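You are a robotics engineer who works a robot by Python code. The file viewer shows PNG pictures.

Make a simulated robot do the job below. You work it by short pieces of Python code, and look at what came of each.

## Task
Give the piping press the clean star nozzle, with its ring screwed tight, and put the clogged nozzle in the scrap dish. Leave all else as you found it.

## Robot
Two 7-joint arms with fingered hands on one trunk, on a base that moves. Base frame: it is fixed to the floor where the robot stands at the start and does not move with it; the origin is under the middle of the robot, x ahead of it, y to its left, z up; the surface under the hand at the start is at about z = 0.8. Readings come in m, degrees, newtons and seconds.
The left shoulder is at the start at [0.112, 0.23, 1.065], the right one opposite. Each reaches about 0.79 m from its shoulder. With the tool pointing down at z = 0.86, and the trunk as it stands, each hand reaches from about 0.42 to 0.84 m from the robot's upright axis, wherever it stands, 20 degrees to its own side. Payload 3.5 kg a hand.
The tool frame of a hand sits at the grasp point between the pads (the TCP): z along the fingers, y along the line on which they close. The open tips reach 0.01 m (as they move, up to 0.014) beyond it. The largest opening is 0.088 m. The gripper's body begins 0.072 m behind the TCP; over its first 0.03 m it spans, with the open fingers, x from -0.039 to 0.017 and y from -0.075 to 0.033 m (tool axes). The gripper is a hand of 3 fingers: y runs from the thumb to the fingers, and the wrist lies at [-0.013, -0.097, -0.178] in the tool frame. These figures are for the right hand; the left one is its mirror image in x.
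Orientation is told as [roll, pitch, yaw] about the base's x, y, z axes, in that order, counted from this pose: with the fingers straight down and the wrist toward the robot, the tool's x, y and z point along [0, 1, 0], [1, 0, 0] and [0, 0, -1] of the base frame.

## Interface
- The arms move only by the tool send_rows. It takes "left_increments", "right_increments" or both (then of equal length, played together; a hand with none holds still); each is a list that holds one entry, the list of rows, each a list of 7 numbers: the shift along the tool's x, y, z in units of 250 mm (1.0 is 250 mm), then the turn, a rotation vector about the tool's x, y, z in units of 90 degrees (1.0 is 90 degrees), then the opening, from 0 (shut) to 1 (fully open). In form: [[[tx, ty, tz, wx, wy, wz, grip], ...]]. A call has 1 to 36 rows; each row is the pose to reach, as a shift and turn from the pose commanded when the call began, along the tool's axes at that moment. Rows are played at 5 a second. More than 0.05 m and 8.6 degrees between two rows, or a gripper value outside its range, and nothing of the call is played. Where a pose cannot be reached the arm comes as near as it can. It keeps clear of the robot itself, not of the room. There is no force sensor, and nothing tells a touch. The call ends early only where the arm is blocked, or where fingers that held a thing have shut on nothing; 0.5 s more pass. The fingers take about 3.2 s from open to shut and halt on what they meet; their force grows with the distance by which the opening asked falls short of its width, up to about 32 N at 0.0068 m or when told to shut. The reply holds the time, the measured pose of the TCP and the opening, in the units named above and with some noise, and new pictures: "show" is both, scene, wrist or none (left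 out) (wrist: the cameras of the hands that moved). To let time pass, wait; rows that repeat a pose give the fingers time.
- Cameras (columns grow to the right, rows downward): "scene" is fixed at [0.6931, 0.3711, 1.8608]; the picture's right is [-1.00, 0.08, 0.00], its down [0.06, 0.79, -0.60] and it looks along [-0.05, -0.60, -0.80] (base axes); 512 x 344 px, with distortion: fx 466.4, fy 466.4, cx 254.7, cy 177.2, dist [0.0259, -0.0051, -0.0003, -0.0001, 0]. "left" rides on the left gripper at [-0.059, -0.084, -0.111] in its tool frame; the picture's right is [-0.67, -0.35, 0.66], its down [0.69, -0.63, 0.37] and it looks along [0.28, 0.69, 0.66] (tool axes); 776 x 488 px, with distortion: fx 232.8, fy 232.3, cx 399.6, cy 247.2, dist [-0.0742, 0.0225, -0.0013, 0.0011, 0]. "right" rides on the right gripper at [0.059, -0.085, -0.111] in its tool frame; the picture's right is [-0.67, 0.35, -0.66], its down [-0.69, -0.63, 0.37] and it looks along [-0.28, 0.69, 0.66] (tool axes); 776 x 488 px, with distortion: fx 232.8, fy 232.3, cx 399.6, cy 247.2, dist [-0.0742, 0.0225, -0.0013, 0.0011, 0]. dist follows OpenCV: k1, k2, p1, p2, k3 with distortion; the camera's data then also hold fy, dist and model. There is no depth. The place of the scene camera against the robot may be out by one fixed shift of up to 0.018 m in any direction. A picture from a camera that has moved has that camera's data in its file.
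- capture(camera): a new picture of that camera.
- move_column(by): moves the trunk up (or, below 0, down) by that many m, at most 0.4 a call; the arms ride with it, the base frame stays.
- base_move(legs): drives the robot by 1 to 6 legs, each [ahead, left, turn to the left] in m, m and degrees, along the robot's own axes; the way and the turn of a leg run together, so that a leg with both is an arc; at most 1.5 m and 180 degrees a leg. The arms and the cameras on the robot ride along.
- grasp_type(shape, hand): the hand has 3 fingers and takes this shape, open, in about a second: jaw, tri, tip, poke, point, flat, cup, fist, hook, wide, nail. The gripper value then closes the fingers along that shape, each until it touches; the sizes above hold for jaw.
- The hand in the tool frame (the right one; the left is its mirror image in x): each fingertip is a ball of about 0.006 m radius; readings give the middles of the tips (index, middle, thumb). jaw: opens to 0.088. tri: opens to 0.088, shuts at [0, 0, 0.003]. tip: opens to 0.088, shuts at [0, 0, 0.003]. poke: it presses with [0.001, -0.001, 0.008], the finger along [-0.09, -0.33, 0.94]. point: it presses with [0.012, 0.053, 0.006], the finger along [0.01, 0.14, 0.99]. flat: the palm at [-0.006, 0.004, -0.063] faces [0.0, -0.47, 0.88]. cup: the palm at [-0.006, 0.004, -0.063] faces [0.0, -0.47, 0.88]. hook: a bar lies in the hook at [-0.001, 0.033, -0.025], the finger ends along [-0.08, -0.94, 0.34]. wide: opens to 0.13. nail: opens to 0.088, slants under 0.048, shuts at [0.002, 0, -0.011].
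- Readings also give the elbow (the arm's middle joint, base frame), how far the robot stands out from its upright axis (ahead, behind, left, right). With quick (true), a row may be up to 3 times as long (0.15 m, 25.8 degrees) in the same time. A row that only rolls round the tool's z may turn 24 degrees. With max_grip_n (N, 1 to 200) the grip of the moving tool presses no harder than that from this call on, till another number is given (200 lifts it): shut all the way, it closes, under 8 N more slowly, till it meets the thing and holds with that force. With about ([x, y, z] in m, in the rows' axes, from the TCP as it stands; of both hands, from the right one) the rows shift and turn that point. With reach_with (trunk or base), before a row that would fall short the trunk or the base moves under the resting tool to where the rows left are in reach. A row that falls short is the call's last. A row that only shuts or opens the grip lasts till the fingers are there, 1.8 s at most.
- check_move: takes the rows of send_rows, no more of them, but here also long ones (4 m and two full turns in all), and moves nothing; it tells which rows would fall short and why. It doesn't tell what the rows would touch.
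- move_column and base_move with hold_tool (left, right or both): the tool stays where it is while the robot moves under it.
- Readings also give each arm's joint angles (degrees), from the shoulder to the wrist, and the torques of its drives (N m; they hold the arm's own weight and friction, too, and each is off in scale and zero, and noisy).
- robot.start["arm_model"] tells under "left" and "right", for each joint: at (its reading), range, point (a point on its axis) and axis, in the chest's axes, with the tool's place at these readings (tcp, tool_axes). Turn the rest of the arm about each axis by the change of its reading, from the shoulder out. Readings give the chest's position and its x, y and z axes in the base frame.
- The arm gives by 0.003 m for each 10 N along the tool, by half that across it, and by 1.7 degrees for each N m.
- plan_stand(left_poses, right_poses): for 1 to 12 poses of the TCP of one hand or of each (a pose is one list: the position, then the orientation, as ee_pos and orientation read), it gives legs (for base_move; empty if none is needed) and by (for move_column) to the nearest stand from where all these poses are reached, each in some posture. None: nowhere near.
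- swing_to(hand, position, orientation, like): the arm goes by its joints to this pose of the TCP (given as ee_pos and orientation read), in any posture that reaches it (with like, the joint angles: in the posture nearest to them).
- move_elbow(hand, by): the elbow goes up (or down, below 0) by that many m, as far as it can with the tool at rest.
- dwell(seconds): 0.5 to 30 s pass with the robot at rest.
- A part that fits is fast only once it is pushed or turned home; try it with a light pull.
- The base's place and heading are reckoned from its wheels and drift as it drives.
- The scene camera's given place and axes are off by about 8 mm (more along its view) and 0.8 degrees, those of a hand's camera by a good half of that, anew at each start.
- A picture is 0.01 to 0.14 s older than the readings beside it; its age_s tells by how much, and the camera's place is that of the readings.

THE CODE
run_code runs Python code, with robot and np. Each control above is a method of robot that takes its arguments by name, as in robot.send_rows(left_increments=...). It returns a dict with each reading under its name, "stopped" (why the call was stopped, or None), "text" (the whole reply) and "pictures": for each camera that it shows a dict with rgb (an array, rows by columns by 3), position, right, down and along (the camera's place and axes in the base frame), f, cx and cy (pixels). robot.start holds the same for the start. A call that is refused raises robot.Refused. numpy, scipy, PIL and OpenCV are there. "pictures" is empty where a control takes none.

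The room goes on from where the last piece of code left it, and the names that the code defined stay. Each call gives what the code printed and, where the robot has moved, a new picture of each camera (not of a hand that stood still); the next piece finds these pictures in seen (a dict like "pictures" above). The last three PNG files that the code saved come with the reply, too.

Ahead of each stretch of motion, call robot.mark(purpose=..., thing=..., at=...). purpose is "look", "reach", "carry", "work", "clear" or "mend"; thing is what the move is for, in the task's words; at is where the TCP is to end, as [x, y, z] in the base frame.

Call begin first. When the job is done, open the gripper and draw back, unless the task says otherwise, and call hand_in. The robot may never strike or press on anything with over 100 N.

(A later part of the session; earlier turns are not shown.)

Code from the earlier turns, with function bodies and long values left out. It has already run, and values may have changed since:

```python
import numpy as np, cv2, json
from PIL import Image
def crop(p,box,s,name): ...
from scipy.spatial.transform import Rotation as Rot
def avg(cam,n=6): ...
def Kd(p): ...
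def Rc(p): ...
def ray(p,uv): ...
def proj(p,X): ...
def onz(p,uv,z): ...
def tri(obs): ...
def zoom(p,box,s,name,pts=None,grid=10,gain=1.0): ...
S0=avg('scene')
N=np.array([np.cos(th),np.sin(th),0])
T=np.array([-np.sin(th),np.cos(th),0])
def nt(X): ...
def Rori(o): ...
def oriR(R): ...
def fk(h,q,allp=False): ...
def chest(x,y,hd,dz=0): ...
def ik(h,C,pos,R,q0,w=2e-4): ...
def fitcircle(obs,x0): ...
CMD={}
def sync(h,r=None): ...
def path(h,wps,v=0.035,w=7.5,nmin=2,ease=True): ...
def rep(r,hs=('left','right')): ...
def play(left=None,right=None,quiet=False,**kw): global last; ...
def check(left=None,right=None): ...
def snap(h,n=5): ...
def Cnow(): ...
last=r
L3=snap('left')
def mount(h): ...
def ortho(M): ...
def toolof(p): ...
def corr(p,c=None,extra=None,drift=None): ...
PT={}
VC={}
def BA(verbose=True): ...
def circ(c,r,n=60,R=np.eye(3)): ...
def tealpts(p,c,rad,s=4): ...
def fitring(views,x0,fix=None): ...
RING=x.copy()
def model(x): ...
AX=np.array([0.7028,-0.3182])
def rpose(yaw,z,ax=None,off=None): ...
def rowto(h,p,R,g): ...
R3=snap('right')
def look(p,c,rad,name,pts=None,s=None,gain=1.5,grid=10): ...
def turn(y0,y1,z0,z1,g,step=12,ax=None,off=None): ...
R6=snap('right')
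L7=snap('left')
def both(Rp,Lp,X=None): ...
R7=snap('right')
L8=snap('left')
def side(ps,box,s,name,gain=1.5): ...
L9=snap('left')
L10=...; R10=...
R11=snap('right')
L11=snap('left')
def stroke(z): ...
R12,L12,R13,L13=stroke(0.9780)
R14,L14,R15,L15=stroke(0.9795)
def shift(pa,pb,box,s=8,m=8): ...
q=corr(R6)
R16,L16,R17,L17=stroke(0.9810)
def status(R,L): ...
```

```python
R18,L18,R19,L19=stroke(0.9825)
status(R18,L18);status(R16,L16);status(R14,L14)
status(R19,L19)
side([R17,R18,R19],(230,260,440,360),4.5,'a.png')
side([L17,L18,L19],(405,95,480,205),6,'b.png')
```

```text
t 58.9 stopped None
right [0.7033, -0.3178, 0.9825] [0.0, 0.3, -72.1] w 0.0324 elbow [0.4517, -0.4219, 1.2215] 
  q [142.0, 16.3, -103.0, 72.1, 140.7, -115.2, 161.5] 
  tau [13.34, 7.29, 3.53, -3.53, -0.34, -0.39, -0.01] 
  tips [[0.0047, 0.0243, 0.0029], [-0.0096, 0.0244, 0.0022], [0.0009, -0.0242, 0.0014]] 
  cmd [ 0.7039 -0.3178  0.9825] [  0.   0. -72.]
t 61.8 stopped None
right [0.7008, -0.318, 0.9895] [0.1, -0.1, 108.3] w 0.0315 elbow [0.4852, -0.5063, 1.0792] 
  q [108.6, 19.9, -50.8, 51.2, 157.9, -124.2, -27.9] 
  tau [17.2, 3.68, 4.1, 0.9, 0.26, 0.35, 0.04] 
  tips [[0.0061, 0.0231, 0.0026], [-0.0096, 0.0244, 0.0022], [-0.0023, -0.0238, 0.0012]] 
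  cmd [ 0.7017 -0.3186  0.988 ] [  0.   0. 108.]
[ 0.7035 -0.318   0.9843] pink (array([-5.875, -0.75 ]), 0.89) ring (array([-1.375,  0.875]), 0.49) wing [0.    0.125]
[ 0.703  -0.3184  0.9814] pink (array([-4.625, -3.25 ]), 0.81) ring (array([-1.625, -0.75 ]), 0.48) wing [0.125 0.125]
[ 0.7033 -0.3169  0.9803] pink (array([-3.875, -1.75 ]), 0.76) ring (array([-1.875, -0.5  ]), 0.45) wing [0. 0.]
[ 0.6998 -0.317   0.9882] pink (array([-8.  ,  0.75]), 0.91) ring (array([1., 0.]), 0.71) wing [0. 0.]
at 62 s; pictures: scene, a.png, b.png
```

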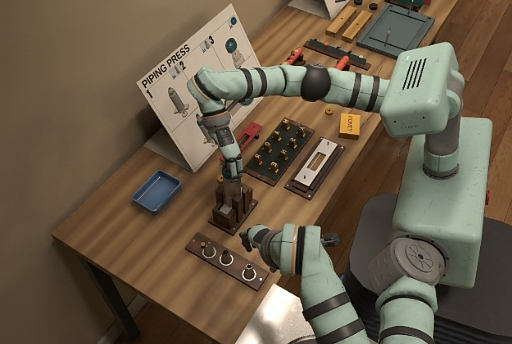

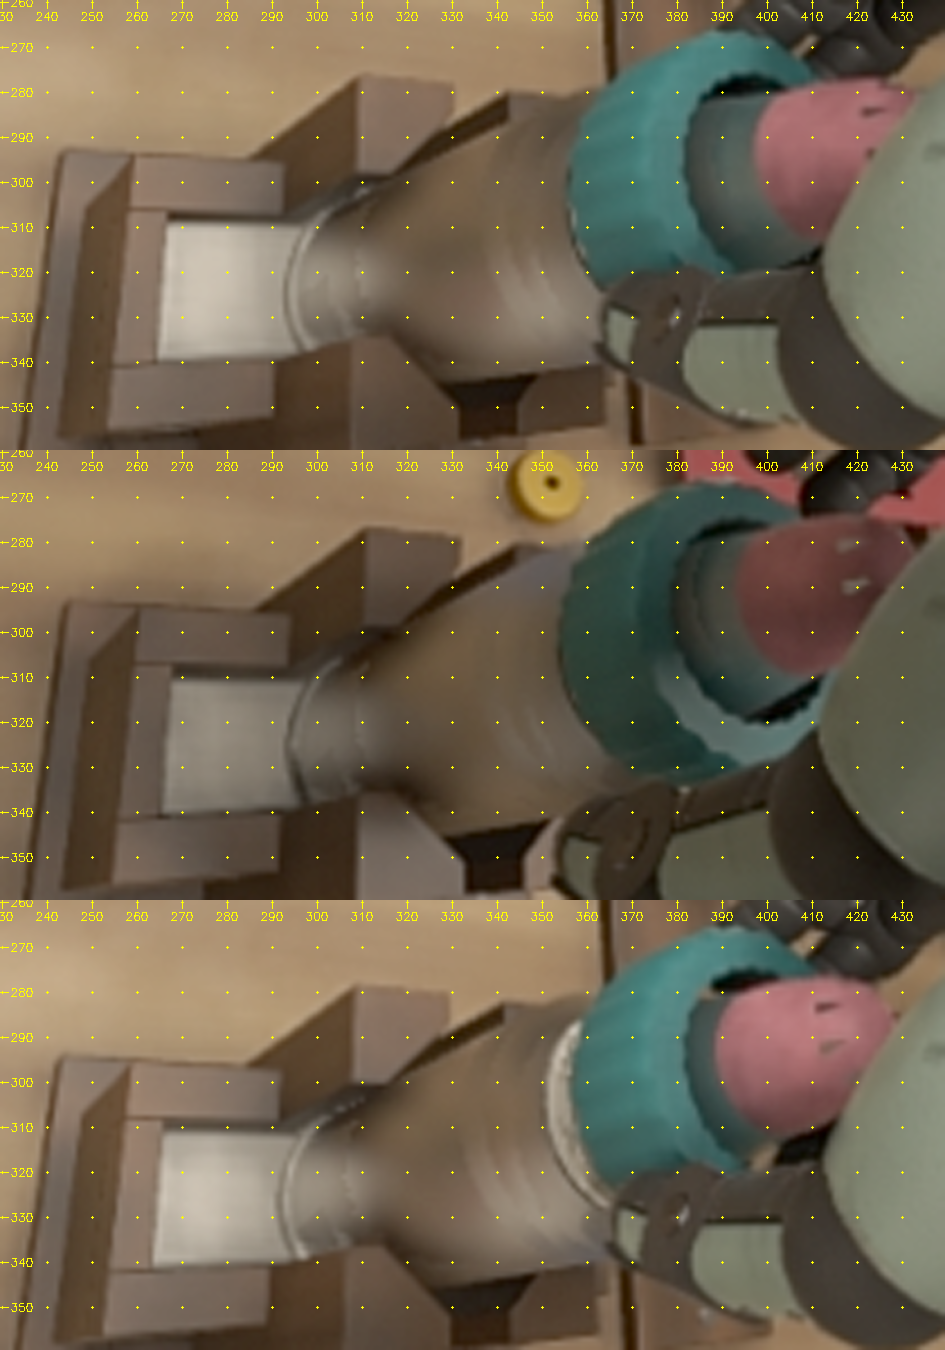

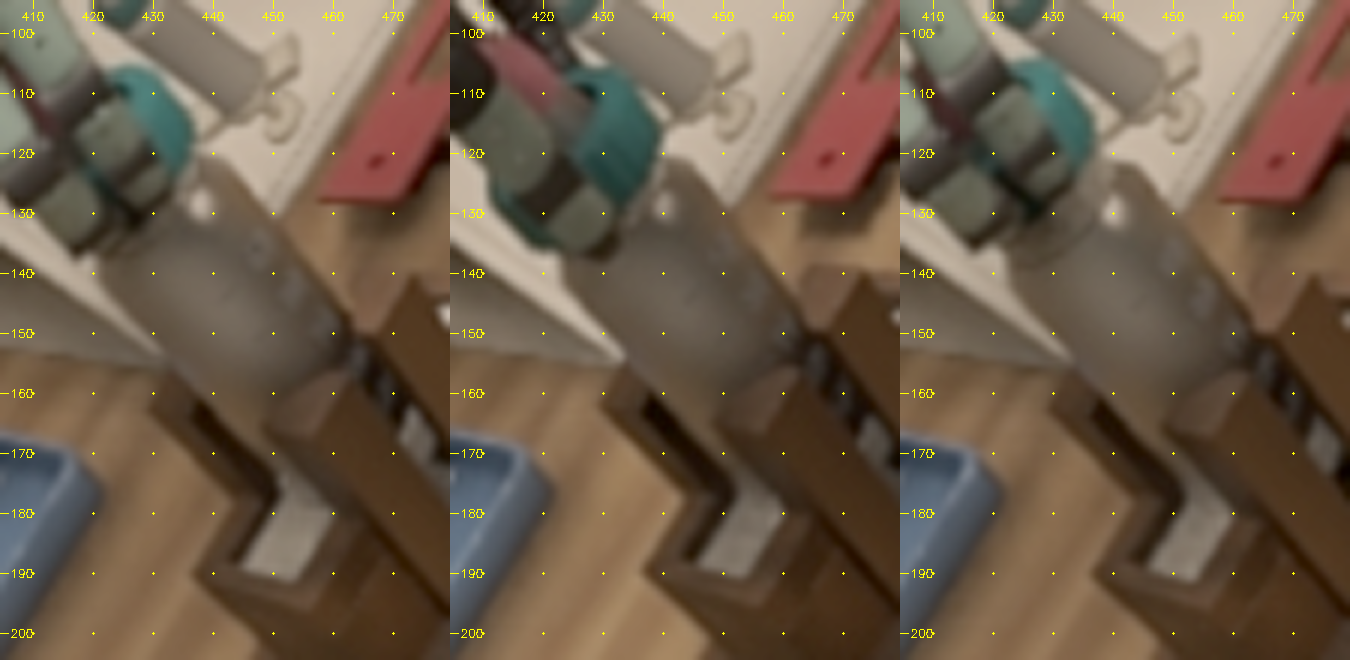

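```python
side([R17,R19],(335,250,445,345),7,'a.png',gain=1.6)
p108,R108=rpose(108,1.04)
rows=path('right',[(*rpose(108,1.04),0.3)],v=0.012)
check(right=rows+[rowto('right',np.array([0.69,-0.40,1.05]),Rori([0,0,90]),0.3),rowto('right',np.array([0.675,-0.49,1.04]),Rori([0,0,72]),0.3)])
```

```text
every row is in reach
right fingertips at the last pose, as now bent (base frame): [[0.677, -0.466, 1.037], [0.692, -0.47, 1.037], [0.669, -0.513, 1.038]]
at 62 s; pictures: scene, a.png
```

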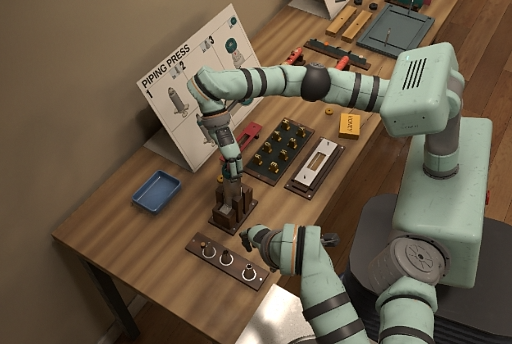

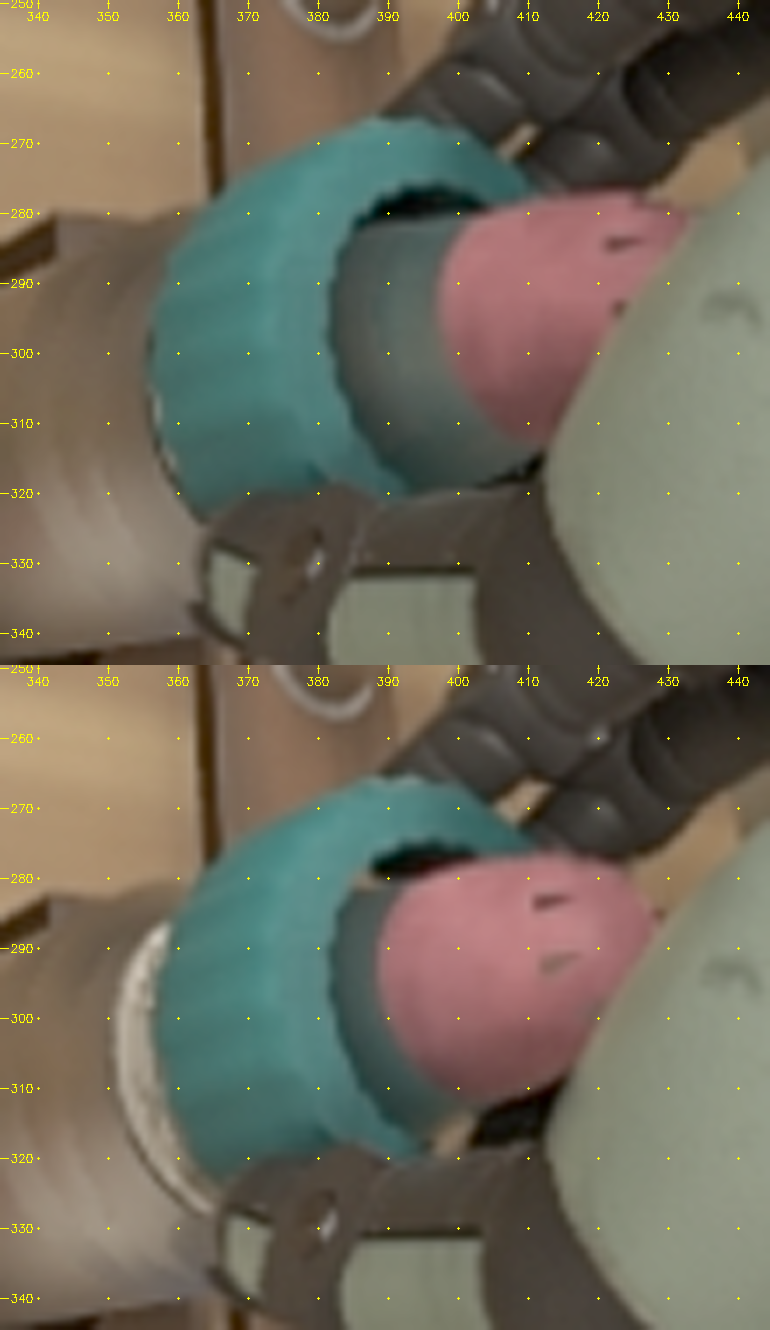

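```python
robot.mark(purpose='carry',thing='ring of the piping press',at=[0.675,-0.49,1.04])
p0=CMD['right'][0]
rows=[rowto('right',*rpose(108,z),0.3) for z in (0.994,1.003,1.015,1.028,1.04)]
for s in (0.08,0.22,0.40,0.58,0.76,0.91,1.0):
    rows.append(rowto('right',p108+(np.array([0.675,-0.49,1.04])-p108)*s+[0,0,0.008*np.sin(np.pi*s)**0.5 if s<1 else 0],Rori([0,0,108-36*s]),0.3))
play(right=rows)
R20=snap('right');L20=snap('left');S20=snap('scene')
look(R20,[*AX,0.985],45,'a.png',model(RING)[180:]);look(L20,[*AX,0.985],35,'b.png',model(RING)[180:]);zoom(R20,(340,250,440,350),9,'c.png',gain=1.5)
```

```text
t 64.8 stopped None
right [0.6728, -0.4899, 1.0408] [0.0, 0.2, 72.0] w 0.0316 elbow [0.4077, -0.6366, 1.0844] 
  q [99.6, 46.7, -41.4, 69.7, 149.6, -117.3, -5.7] 
  tau [16.59, 3.84, 4.71, 0.43, 0.35, 0.26, 0.03] 
  tips [[0.0055, 0.0237, 0.0034], [-0.0096, 0.0244, 0.0022], [0.0002, -0.0243, 0.0019]] 
  cmd [ 0.675 -0.49   1.04 ] [ 0.  0. 72.]
at 65 s; pictures: scene, right, a.png, b.png, c.png
```

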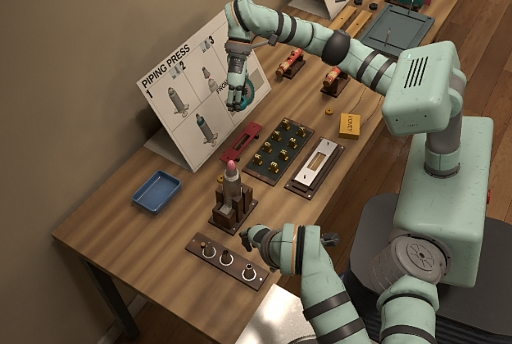

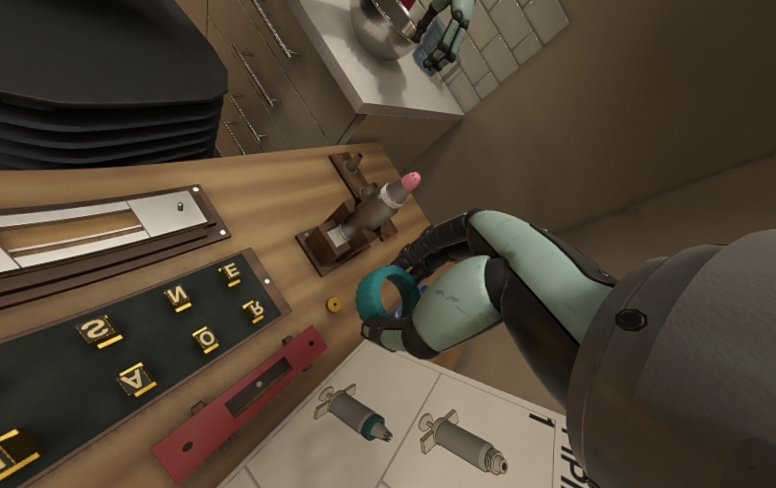

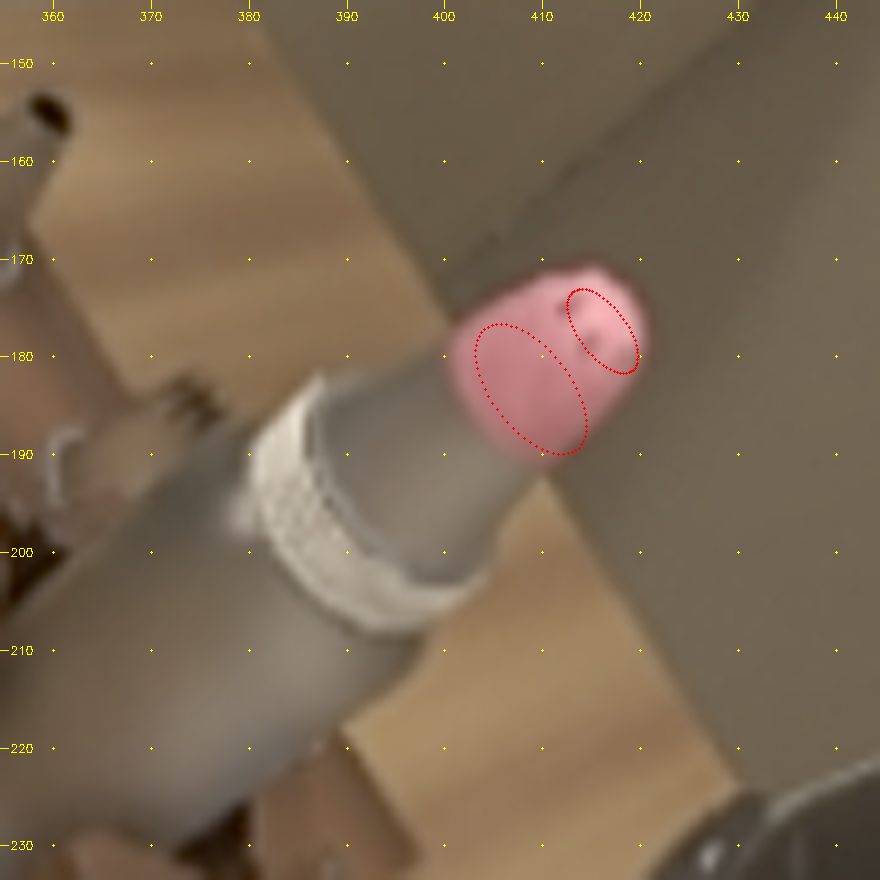

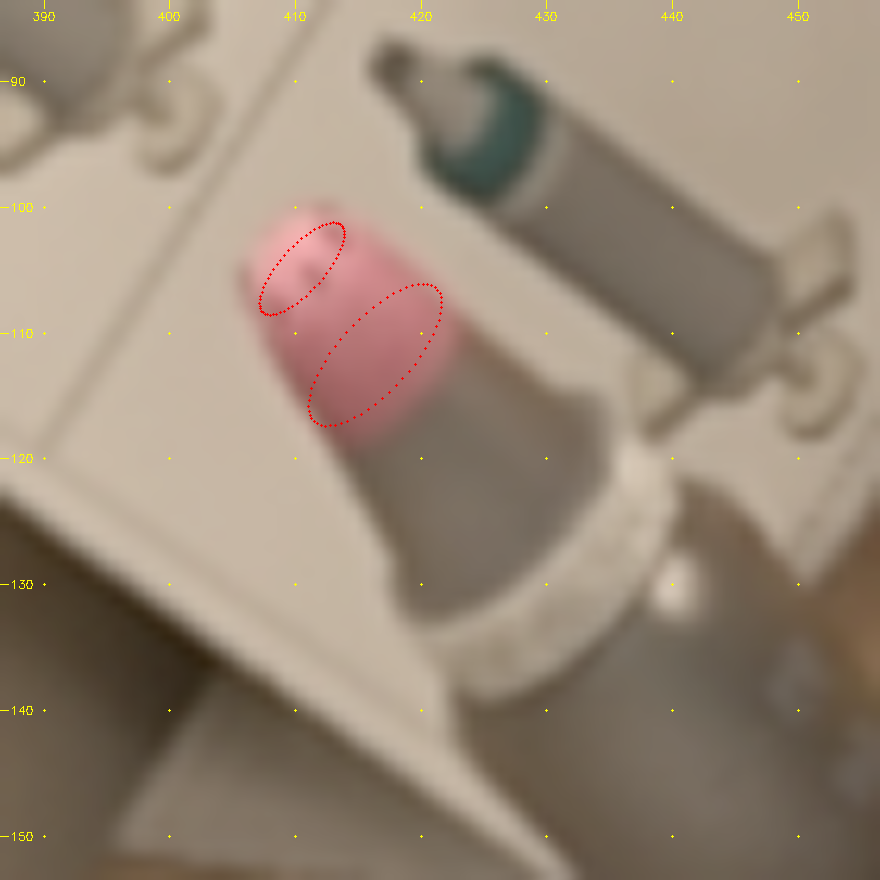

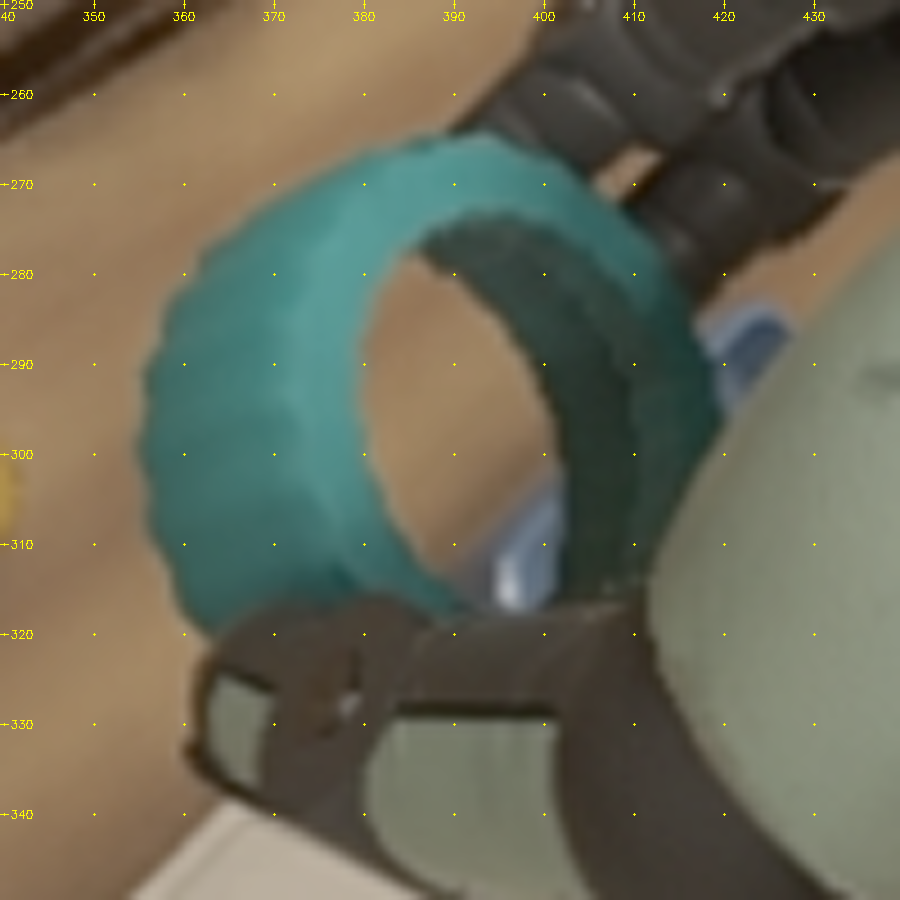

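```python
LOFF=np.array([0.0015,0,0])
def lpose(xy,z,yaw,off=None):
    R=Rori([0,0,yaw]);return np.r_[xy,z]-R@(LOFF if off is None else off),R
CMD['left']=(np.array([0.652,-0.0515,1.0505]),Rori([0.15,0,-55]))
rows=path('left',[(*lpose(AX+[0,0.004],1.045,-64),0.52),(*lpose(AX,0.992,-65),0.48)],v=0.03)
t=robot.check_move(left_increments=[rows])['text'];print(len(rows),t)
if 'short' not in t:
    robot.mark(purpose='reach',thing='clogged nozzle',at=lpose(AX,0.992,-65)[0].round(4).tolist())
    print([(CMD['left'][0]+CMD['left'][1]@np.array(y[:3])*.25).round(3).tolist() for y in rows[-6:]])
    play(left=rows)
    R21=snap('right');L21=snap('left')
    def noz(c,R=np.eye(3)):
        c=np.array(c);return np.r_[circ(c,0.0155,40,R),circ(c+R@[0,0,0.024],0.0098,30,R),circ(c+R@[0,0,0.040],0.006,20,R)]
    tp,tR=toolof(L21);print(tp,oriR(tR));tips=tp+L21['tips']@tR.T
    look(R21,[*AX,0.99],45,'a.png',np.r_[noz([*AX,0.974]),tips]);look(L21,[*AX,0.99],55,'b.png',np.r_[noz([*AX,0.974]),tips])
```

```text
15 every row is in reach
left fingertips at the last pose, as now bent (base frame): [[0.708, -0.348, 0.991], [0.721, -0.342, 0.991], [0.687, -0.29, 0.991]]
[[0.7, -0.304, 1.047], [0.701, -0.312, 1.046], [0.701, -0.315, 1.044], [0.701, -0.317, 1.029], [0.701, -0.319, 1.008], [0.701, -0.319, 0.992]]
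t 68.2 stopped None
left [0.7015, -0.3187, 0.9919] [0.2, 0.1, -65.0] w 0.0418 elbow [0.6702, 0.0648, 1.1603] 
  q [115.4, 66.6, -76.9, 112.4, 108.3, -70.3, 56.1] 
  tau [16.95, 3.22, 6.27, -1.12, -0.17, 0.17, -0.01] 
  tips [[-0.0048, 0.0271, 0.0026], [0.0096, 0.0269, 0.0033], [0.0005, -0.0273, 0.0023]] 
  cmd [ 0.7014 -0.3188  0.992 ] [  0.   0. -65.]
[ 0.70257287 -0.31834022  0.99066451] [  0.22548602   0.11415616 -64.99658934]
at 68 s; pictures: scene, left, a.png, b.png
```

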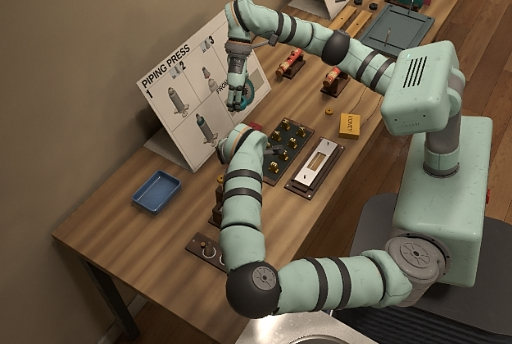

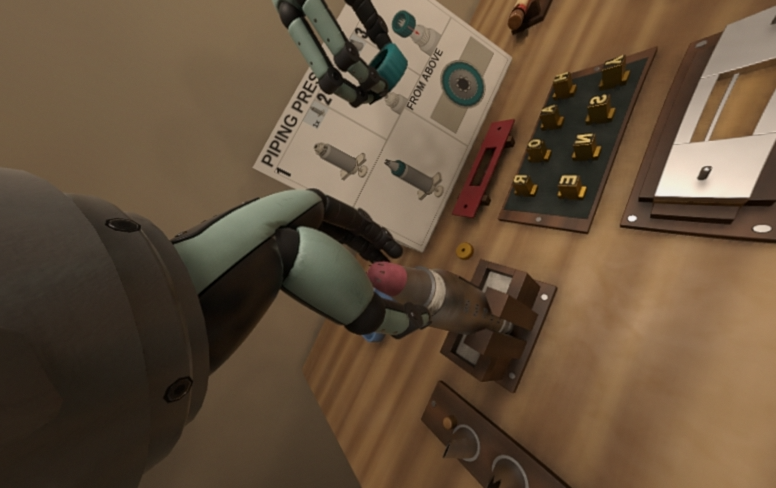

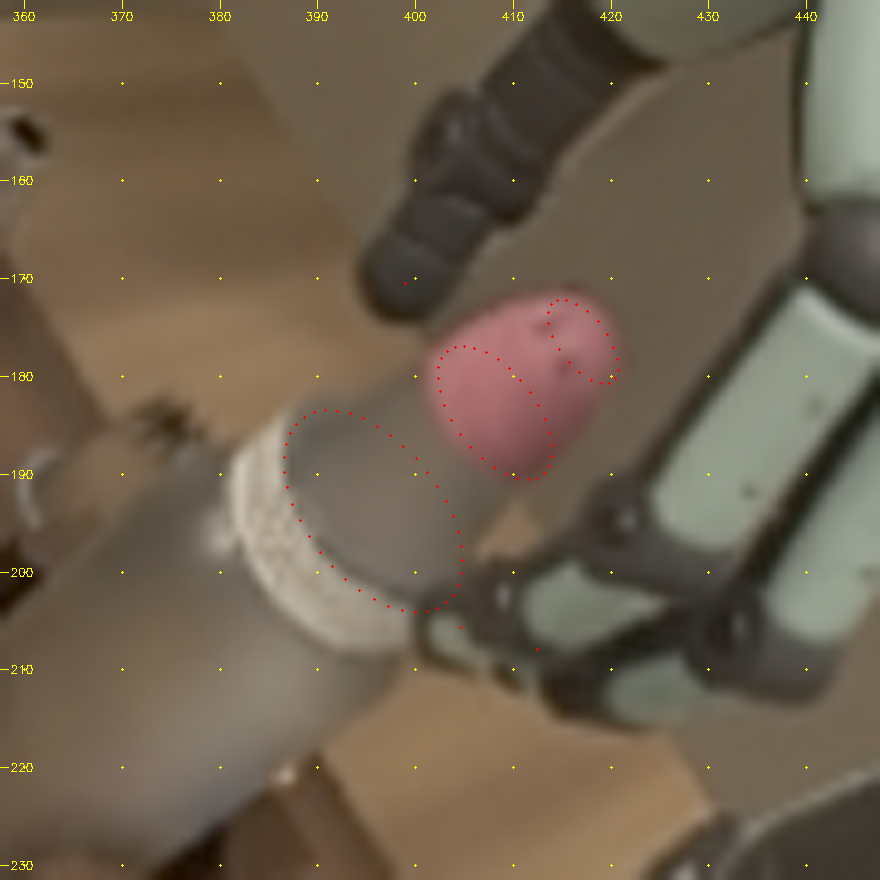

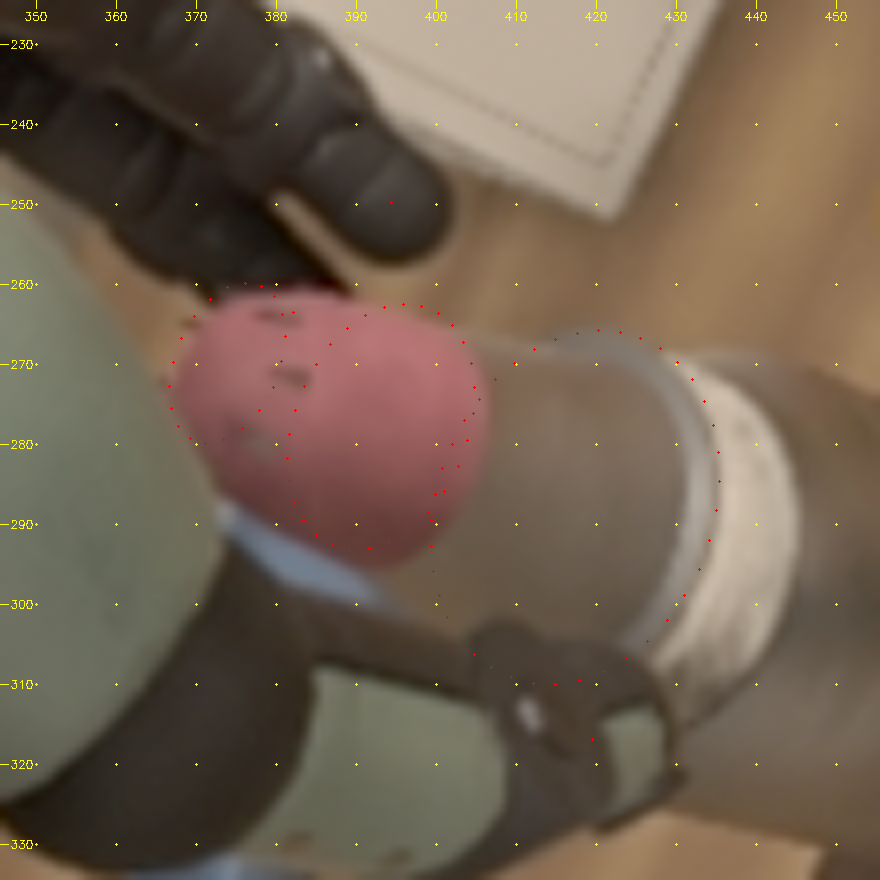

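```python
robot.mark(purpose='reach',thing='clogged nozzle',at=CMD['left'][0].round(4).tolist())
play(left=[[0,0,0,0,0,0,0.0]],max_grip_n=8)
L22=snap('left')
assert 0.014<last['left_width']<0.027
robot.mark(purpose='carry',thing='clogged nozzle',at=[0.905,-0.39,0.823])
play(left=[rowto('left',*lpose(AX,z,-65),0.0) for z in (0.996,1.003,1.012,1.022,1.028)])
R23=snap('right');L23=snap('left')
look(R23,[*AX,1.0],50,'a.png',noz([*AX,0.974]));side([L22,L23],(345,230,465,335),6,'b.png')
def topview(p,c,half,z,res=0.0004):
    q=corr(p);g=np.arange(-half,half,res);a,b=np.meshgrid(g,g)
    X=np.array([*c,z])+(-b.ravel())[:,None]*N+(-a.ravel())[:,None]*T
    uv=proj(q,X).reshape(len(g),len(g),2).astype(np.float32);im=cv2.remap(p['rgb'],uv[...,0],uv[...,1],cv2.INTER_CUBIC)
    im=np.clip(255*(im/255.)**(1/1.4),0,255).astype(np.uint8)
    for i in np.arange(-half,half+1e-6,0.01):
        for j in np.arange(-half,half+1e-6,0.01): cv2.circle(im,(int(round((i+half)/res)),int(round((j+half)/res))),3 if abs(i)+abs(j)<1e-4 else 1,(255,255,0),-1)
    return im
Image.fromarray(np.concatenate([topview(p,[0.905,-0.39],0.08,0.82) for p in (R3,S0,L3)],1)).save('c.png')
```

```text
t 70.8 stopped None
left [0.6999, -0.318, 0.9928] [0.1, 0.0, -65.0] w 0.0152 elbow [0.6713, 0.0641, 1.1599] 
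  q [115.5, 66.9, -76.9, 112.8, 108.4, -70.4, 56.3] 
  tau [17.59, 3.29, 6.05, -1.38, -0.27, 0.12, 0.01] 
  tips [[-0.0057, 0.0122, 0.0039], [0.0093, 0.011, 0.0029], [0.0, -0.016, 0.0022]] 
  cmd [ 0.7014 -0.3188  0.992 ] [  0.   0. -65.]
t 72.3 stopped None
left [0.7, -0.3175, 1.0299] [0.1, 0.0, -65.0] w 0.0152 elbow [0.6659, 0.0598, 1.1768] 
  q [119.4, 66.9, -75.4, 109.6, 115.0, -74.5, 54.9] 
  tau [16.93, 2.94, 6.04, -1.11, -0.3, 0.2, 0.04] 
  tips [[-0.0057, 0.0122, 0.0039], [0.0093, 0.011, 0.0029], [-0.0009, -0.0155, 0.0035]] 
  cmd [ 0.7014 -0.3188  1.028 ] [  0.   0. -65.]
at 72 s; pictures: scene, left, a.png, b.png, c.png
```

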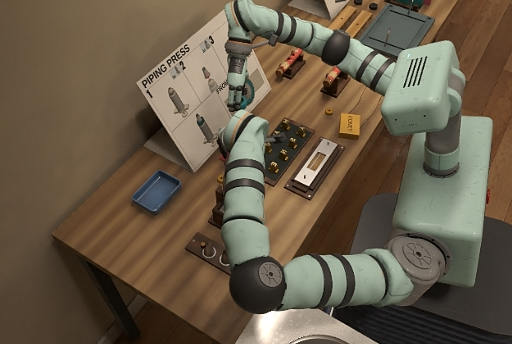

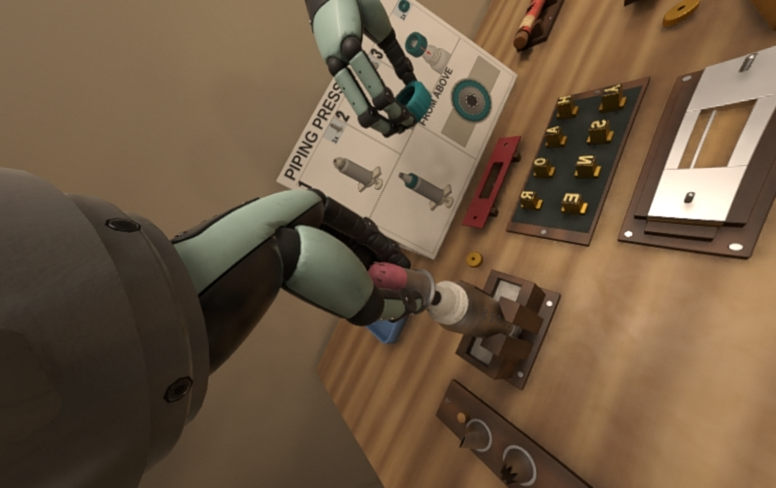

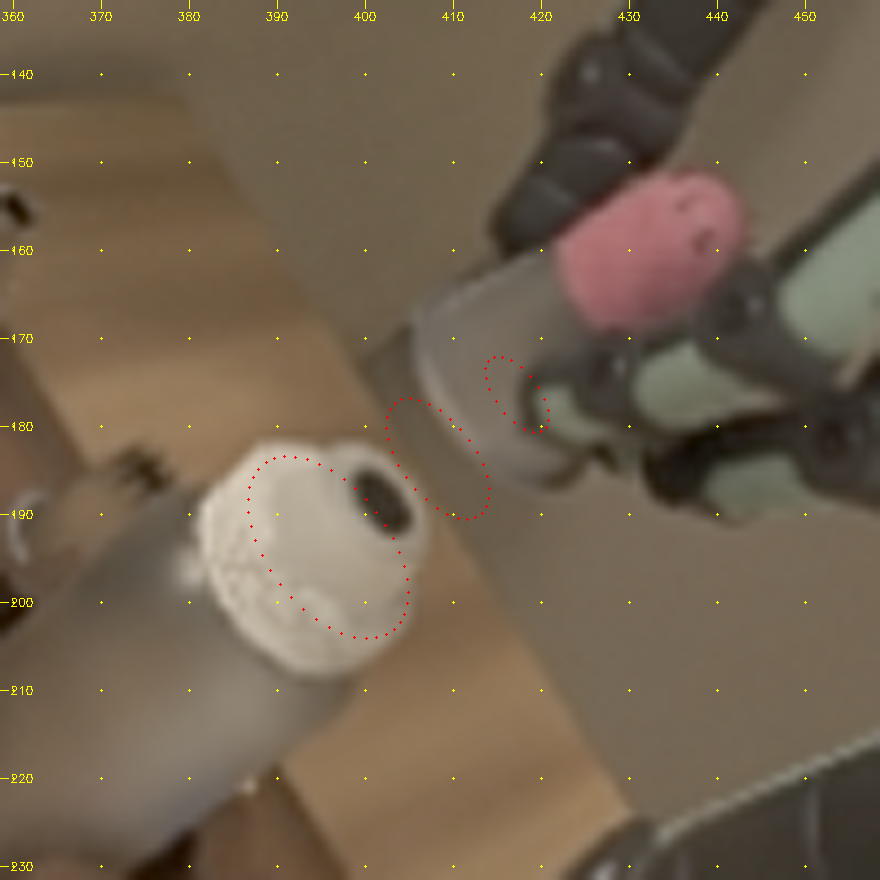

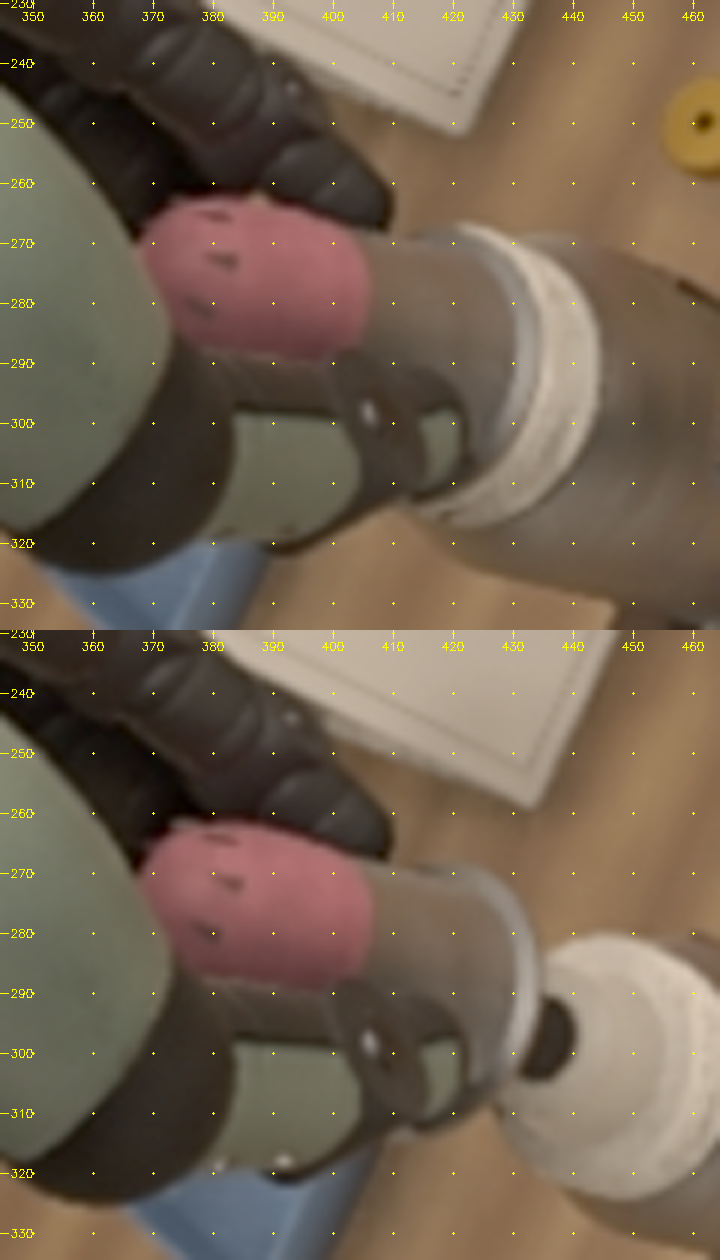

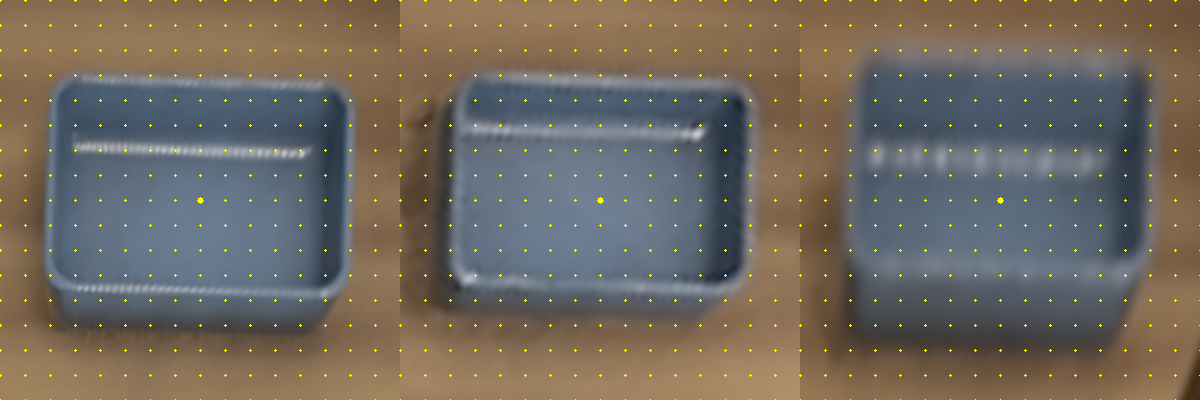

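```python
D=np.array([0.903,-0.385])
rows=path('left',[(*lpose([0.80,-0.35],1.01,-62),0),(*lpose(D-[0.004,-0.001],0.89,-58),0),(*lpose(D,0.84,-58),0)],v=0.032)
rows+=[rowto('left',*lpose(D,z,-58),0) for z in (0.829,0.8225)]
t=robot.check_move(left_increments=[rows])['text'];print(len(rows),t)
if 'short' not in t:
    play(left=rows)
    L24=snap('left');R24=snap('right');S24=snap('scene')
    look(L24,[*D,0.815],110,'a.png',noz([*D,0.8035]),grid=20);look(S24,[*D,0.815],50,'b.png')
    look(R24,[*AX,0.985],30,'c.png',np.r_[circ([*AX,0.974],0.0155),circ([*AX,0.987],0.005,20),circ([*AX,0.963],0.017)])
```

```text
15 every row is in reach
left fingertips at the last pose, as now bent (base frame): [[0.903, -0.398, 0.821], [0.915, -0.391, 0.822], [0.891, -0.372, 0.822]]
t 76.3 stopped None
left [0.9018, -0.3854, 0.8256] [0.0, -0.2, -58.0] w 0.0145 elbow [0.6854, -0.0621, 1.037] 
  q [97.3, 37.7, -77.4, 52.1, 104.8, -54.0, 16.4] 
  tau [24.6, 5.3, 4.87, 0.11, 0.01, 0.29, 0.02] 
  tips [[-0.0055, 0.0117, 0.0032], [0.0093, 0.011, 0.0029], [-0.0009, -0.0155, 0.0035]] 
  cmd [ 0.9017 -0.3858  0.8225] [  0.   0. -58.]
at 76 s; pictures: scene, left, a.png, b.png, c.png
```

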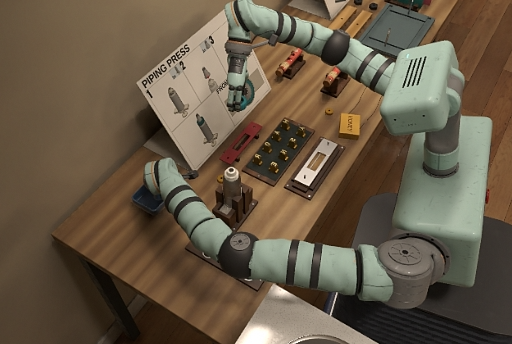

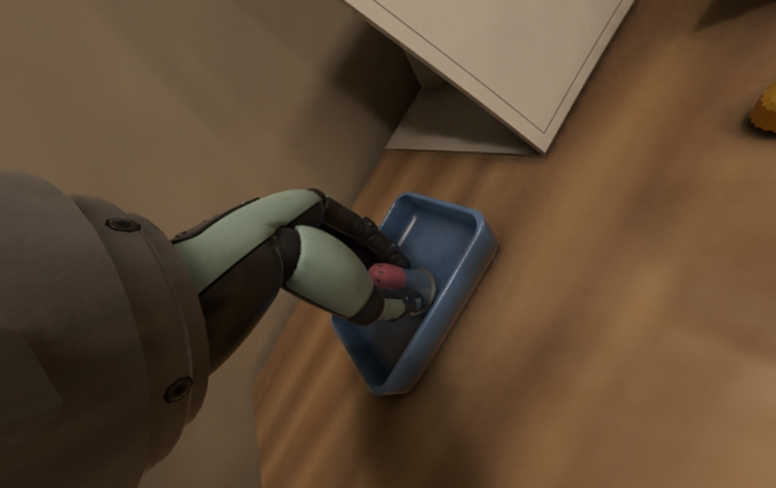

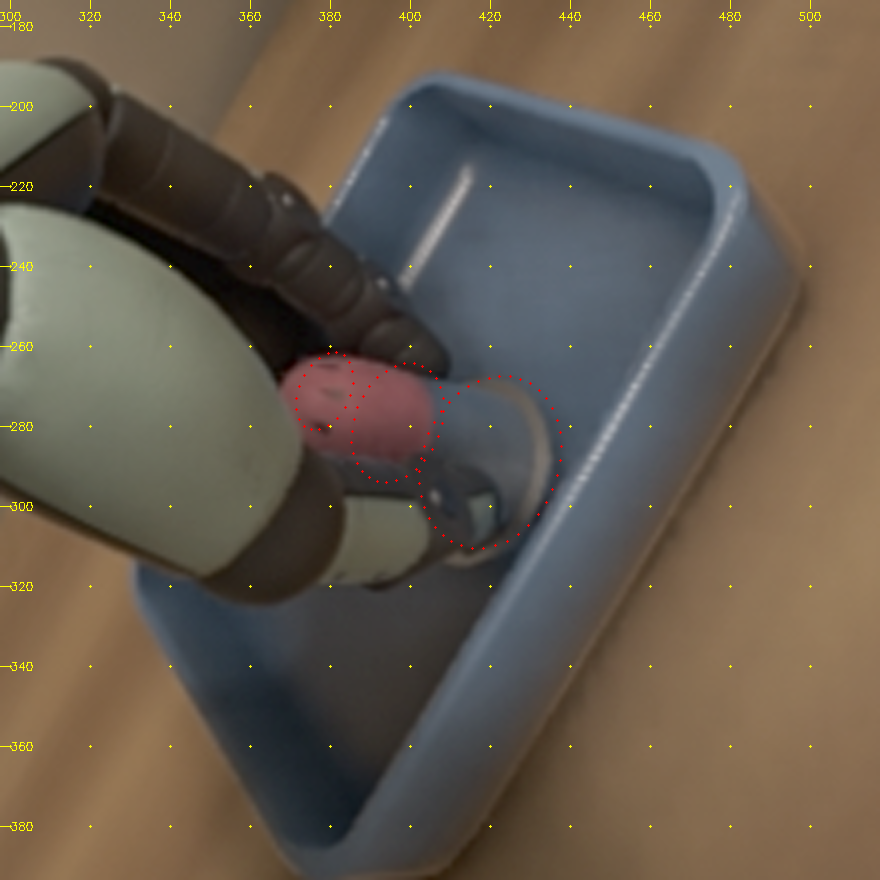

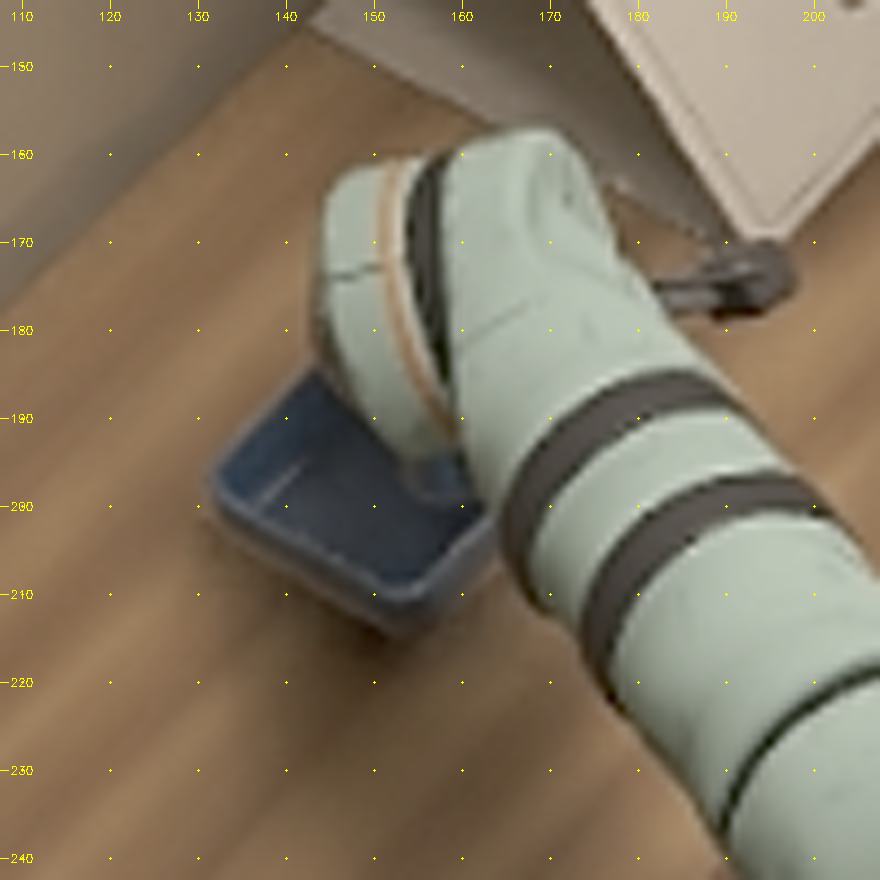

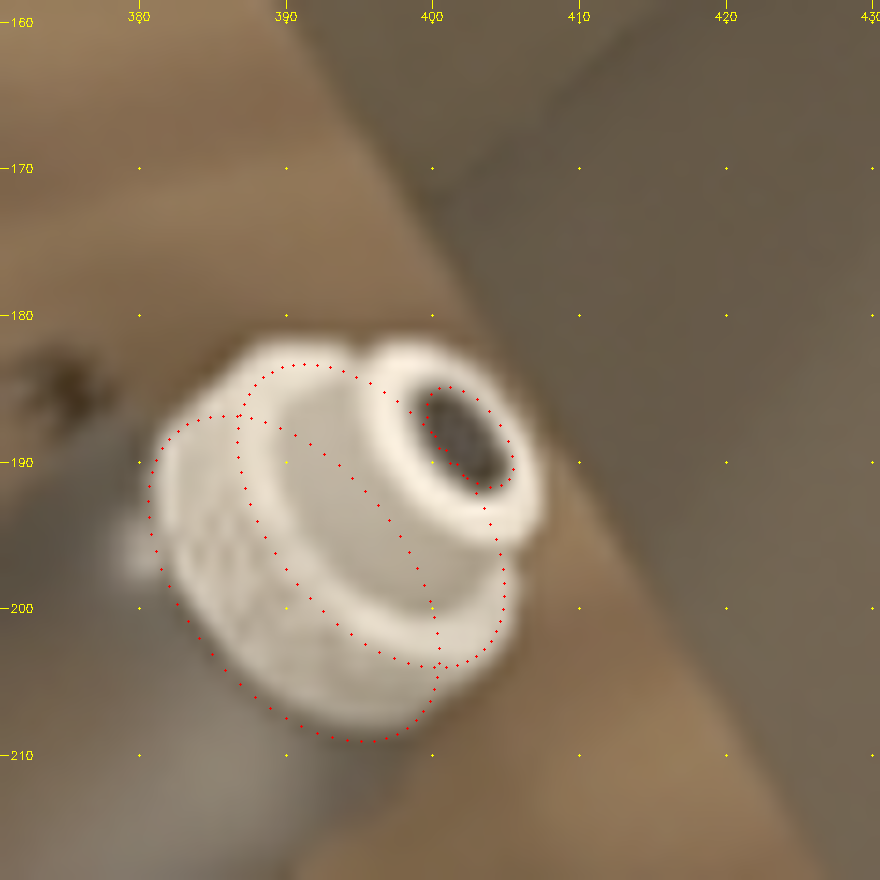

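```python
print(toolof(L24)[0])
ST=PT['star_base'][:2].copy()
def sim(h,poses,q=None):
    q=np.array(last[h+'_joint angles']) if q is None else q;C=Cnow();out=[]
    rim=circ([0.567,0.179,1.014],0.09)
    for p,R in poses:
        q,e=ik(h,C,p,R,q);Pp=[C[1]@x+C[0] for x in fk(h,q,True)[2]]
        seg=np.r_[np.linspace(Pp[1],Pp[3],15),np.linspace(Pp[3],Pp[5],15)]
        d=np.linalg.norm(seg[:,None]-rim[None],axis=2).min()
        out.append((p.round(3).tolist(),q.round(0).tolist(),round(e,4),Pp[3].round(3).tolist(),round(d,3)))
    return out
def poses_of(h,rows):
    p0,R0_=CMD[h];return [(p0+R0_@np.array(y[:3])*.25,R0_@Rot.from_rotvec(np.array(y[3:6])*90,degrees=True).as_matrix()) for y in rows]
print('back to press',sim('left',poses_of('left',path('left',[(*lpose(D,0.89,-58),0),(*lpose(AX,1.028,-65),0)])))[-1])
for yaw in (-72,-65,15):
    rows=path('left',[(*lpose(D,0.875,-58),0.42),(*lpose(ST,0.89,yaw),0.42),(*lpose(ST,0.83,yaw),0.42)])
    o=sim('left',poses_of('left',rows));print(yaw)
    for x in o[-6::2]+[o[-1]]:print(x)
print(tri([(corr(R20),(373.5,184.5)),(VC['L3'],(455.5,244.3)),(VC['S'],(225.2,251.2)),(VC['R0'],(339.3,135.3))]))
```

```text
[ 0.90148743 -0.38436606  0.82504347]
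back to press ([0.701, -0.319, 1.028], [120.0, 67.0, -76.0, 109.0, 115.0, -73.0, 54.0], np.float64(0.0), [0.668, 0.06, 1.173], np.float64(0.119))
-72
([0.731, -0.181, 0.89], [92.0, 90.0, -75.0, 123.0, 105.0, -51.0, 23.0], np.float64(0.0), [0.63, 0.187, 1.11], np.float64(0.067))
([0.728, -0.176, 0.883], [91.0, 91.0, -75.0, 124.0, 104.0, -50.0, 23.0], np.float64(0.0), [0.627, 0.191, 1.108], np.float64(0.066))
([0.728, -0.176, 0.845], [86.0, 89.0, -77.0, 124.0, 96.0, -45.0, 24.0], np.float64(0.0), [0.633, 0.188, 1.094], np.float64(0.058))
([0.728, -0.176, 0.83], [85.0, 88.0, -78.0, 123.0, 93.0, -44.0, 24.0], np.float64(0.0), [0.635, 0.186, 1.087], np.float64(0.055))
-65
([0.731, -0.181, 0.89], [93.0, 90.0, -75.0, 125.0, 98.0, -53.0, 37.0], np.float64(0.0), [0.629, 0.187, 1.111], np.float64(0.068))
([0.728, -0.176, 0.883], [91.0, 91.0, -76.0, 126.0, 97.0, -52.0, 37.0], np.float64(0.0), [0.627, 0.191, 1.109], np.float64(0.067))
([0.728, -0.176, 0.845], [87.0, 89.0, -77.0, 126.0, 88.0, -47.0, 39.0], np.float64(0.0), [0.633, 0.187, 1.094], np.float64(0.058))
([0.728, -0.176, 0.83], [85.0, 88.0, -78.0, 126.0, 84.0, -46.0, 39.0], np.float64(0.0), [0.635, 0.186, 1.087], np.float64(0.055))
15
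([0.731, -0.179, 0.89], [123.0, 69.0, -105.0, 128.0, 103.0, -105.0, 158.0], np.float64(0.0), [0.664, 0.074, 1.174], np.float64(0.117))
([0.729, -0.177, 0.88], [122.0, 69.0, -105.0, 128.0, 101.0, -104.0, 159.0], np.float64(0.0), [0.667, 0.072, 1.17], np.float64(0.115))
([0.729, -0.177, 0.844], [117.0, 66.0, -107.0, 128.0, 95.0, -103.0, 162.0], np.float64(0.0), [0.676, 0.063, 1.15], np.float64(0.108))
([0.729, -0.177, 0.83], [115.0, 65.0, -107.0, 128.0, 93.0, -102.0, 163.0], np.float64(0.0), [0.679, 0.06, 1.142], np.float64(0.106))
(array([ 0.726 , -0.1756,  0.8493]), array([0.0029, 0.0007, 0.0025, 0.0011]))
at 76 s; pictures: none, as the robot has not moved
```

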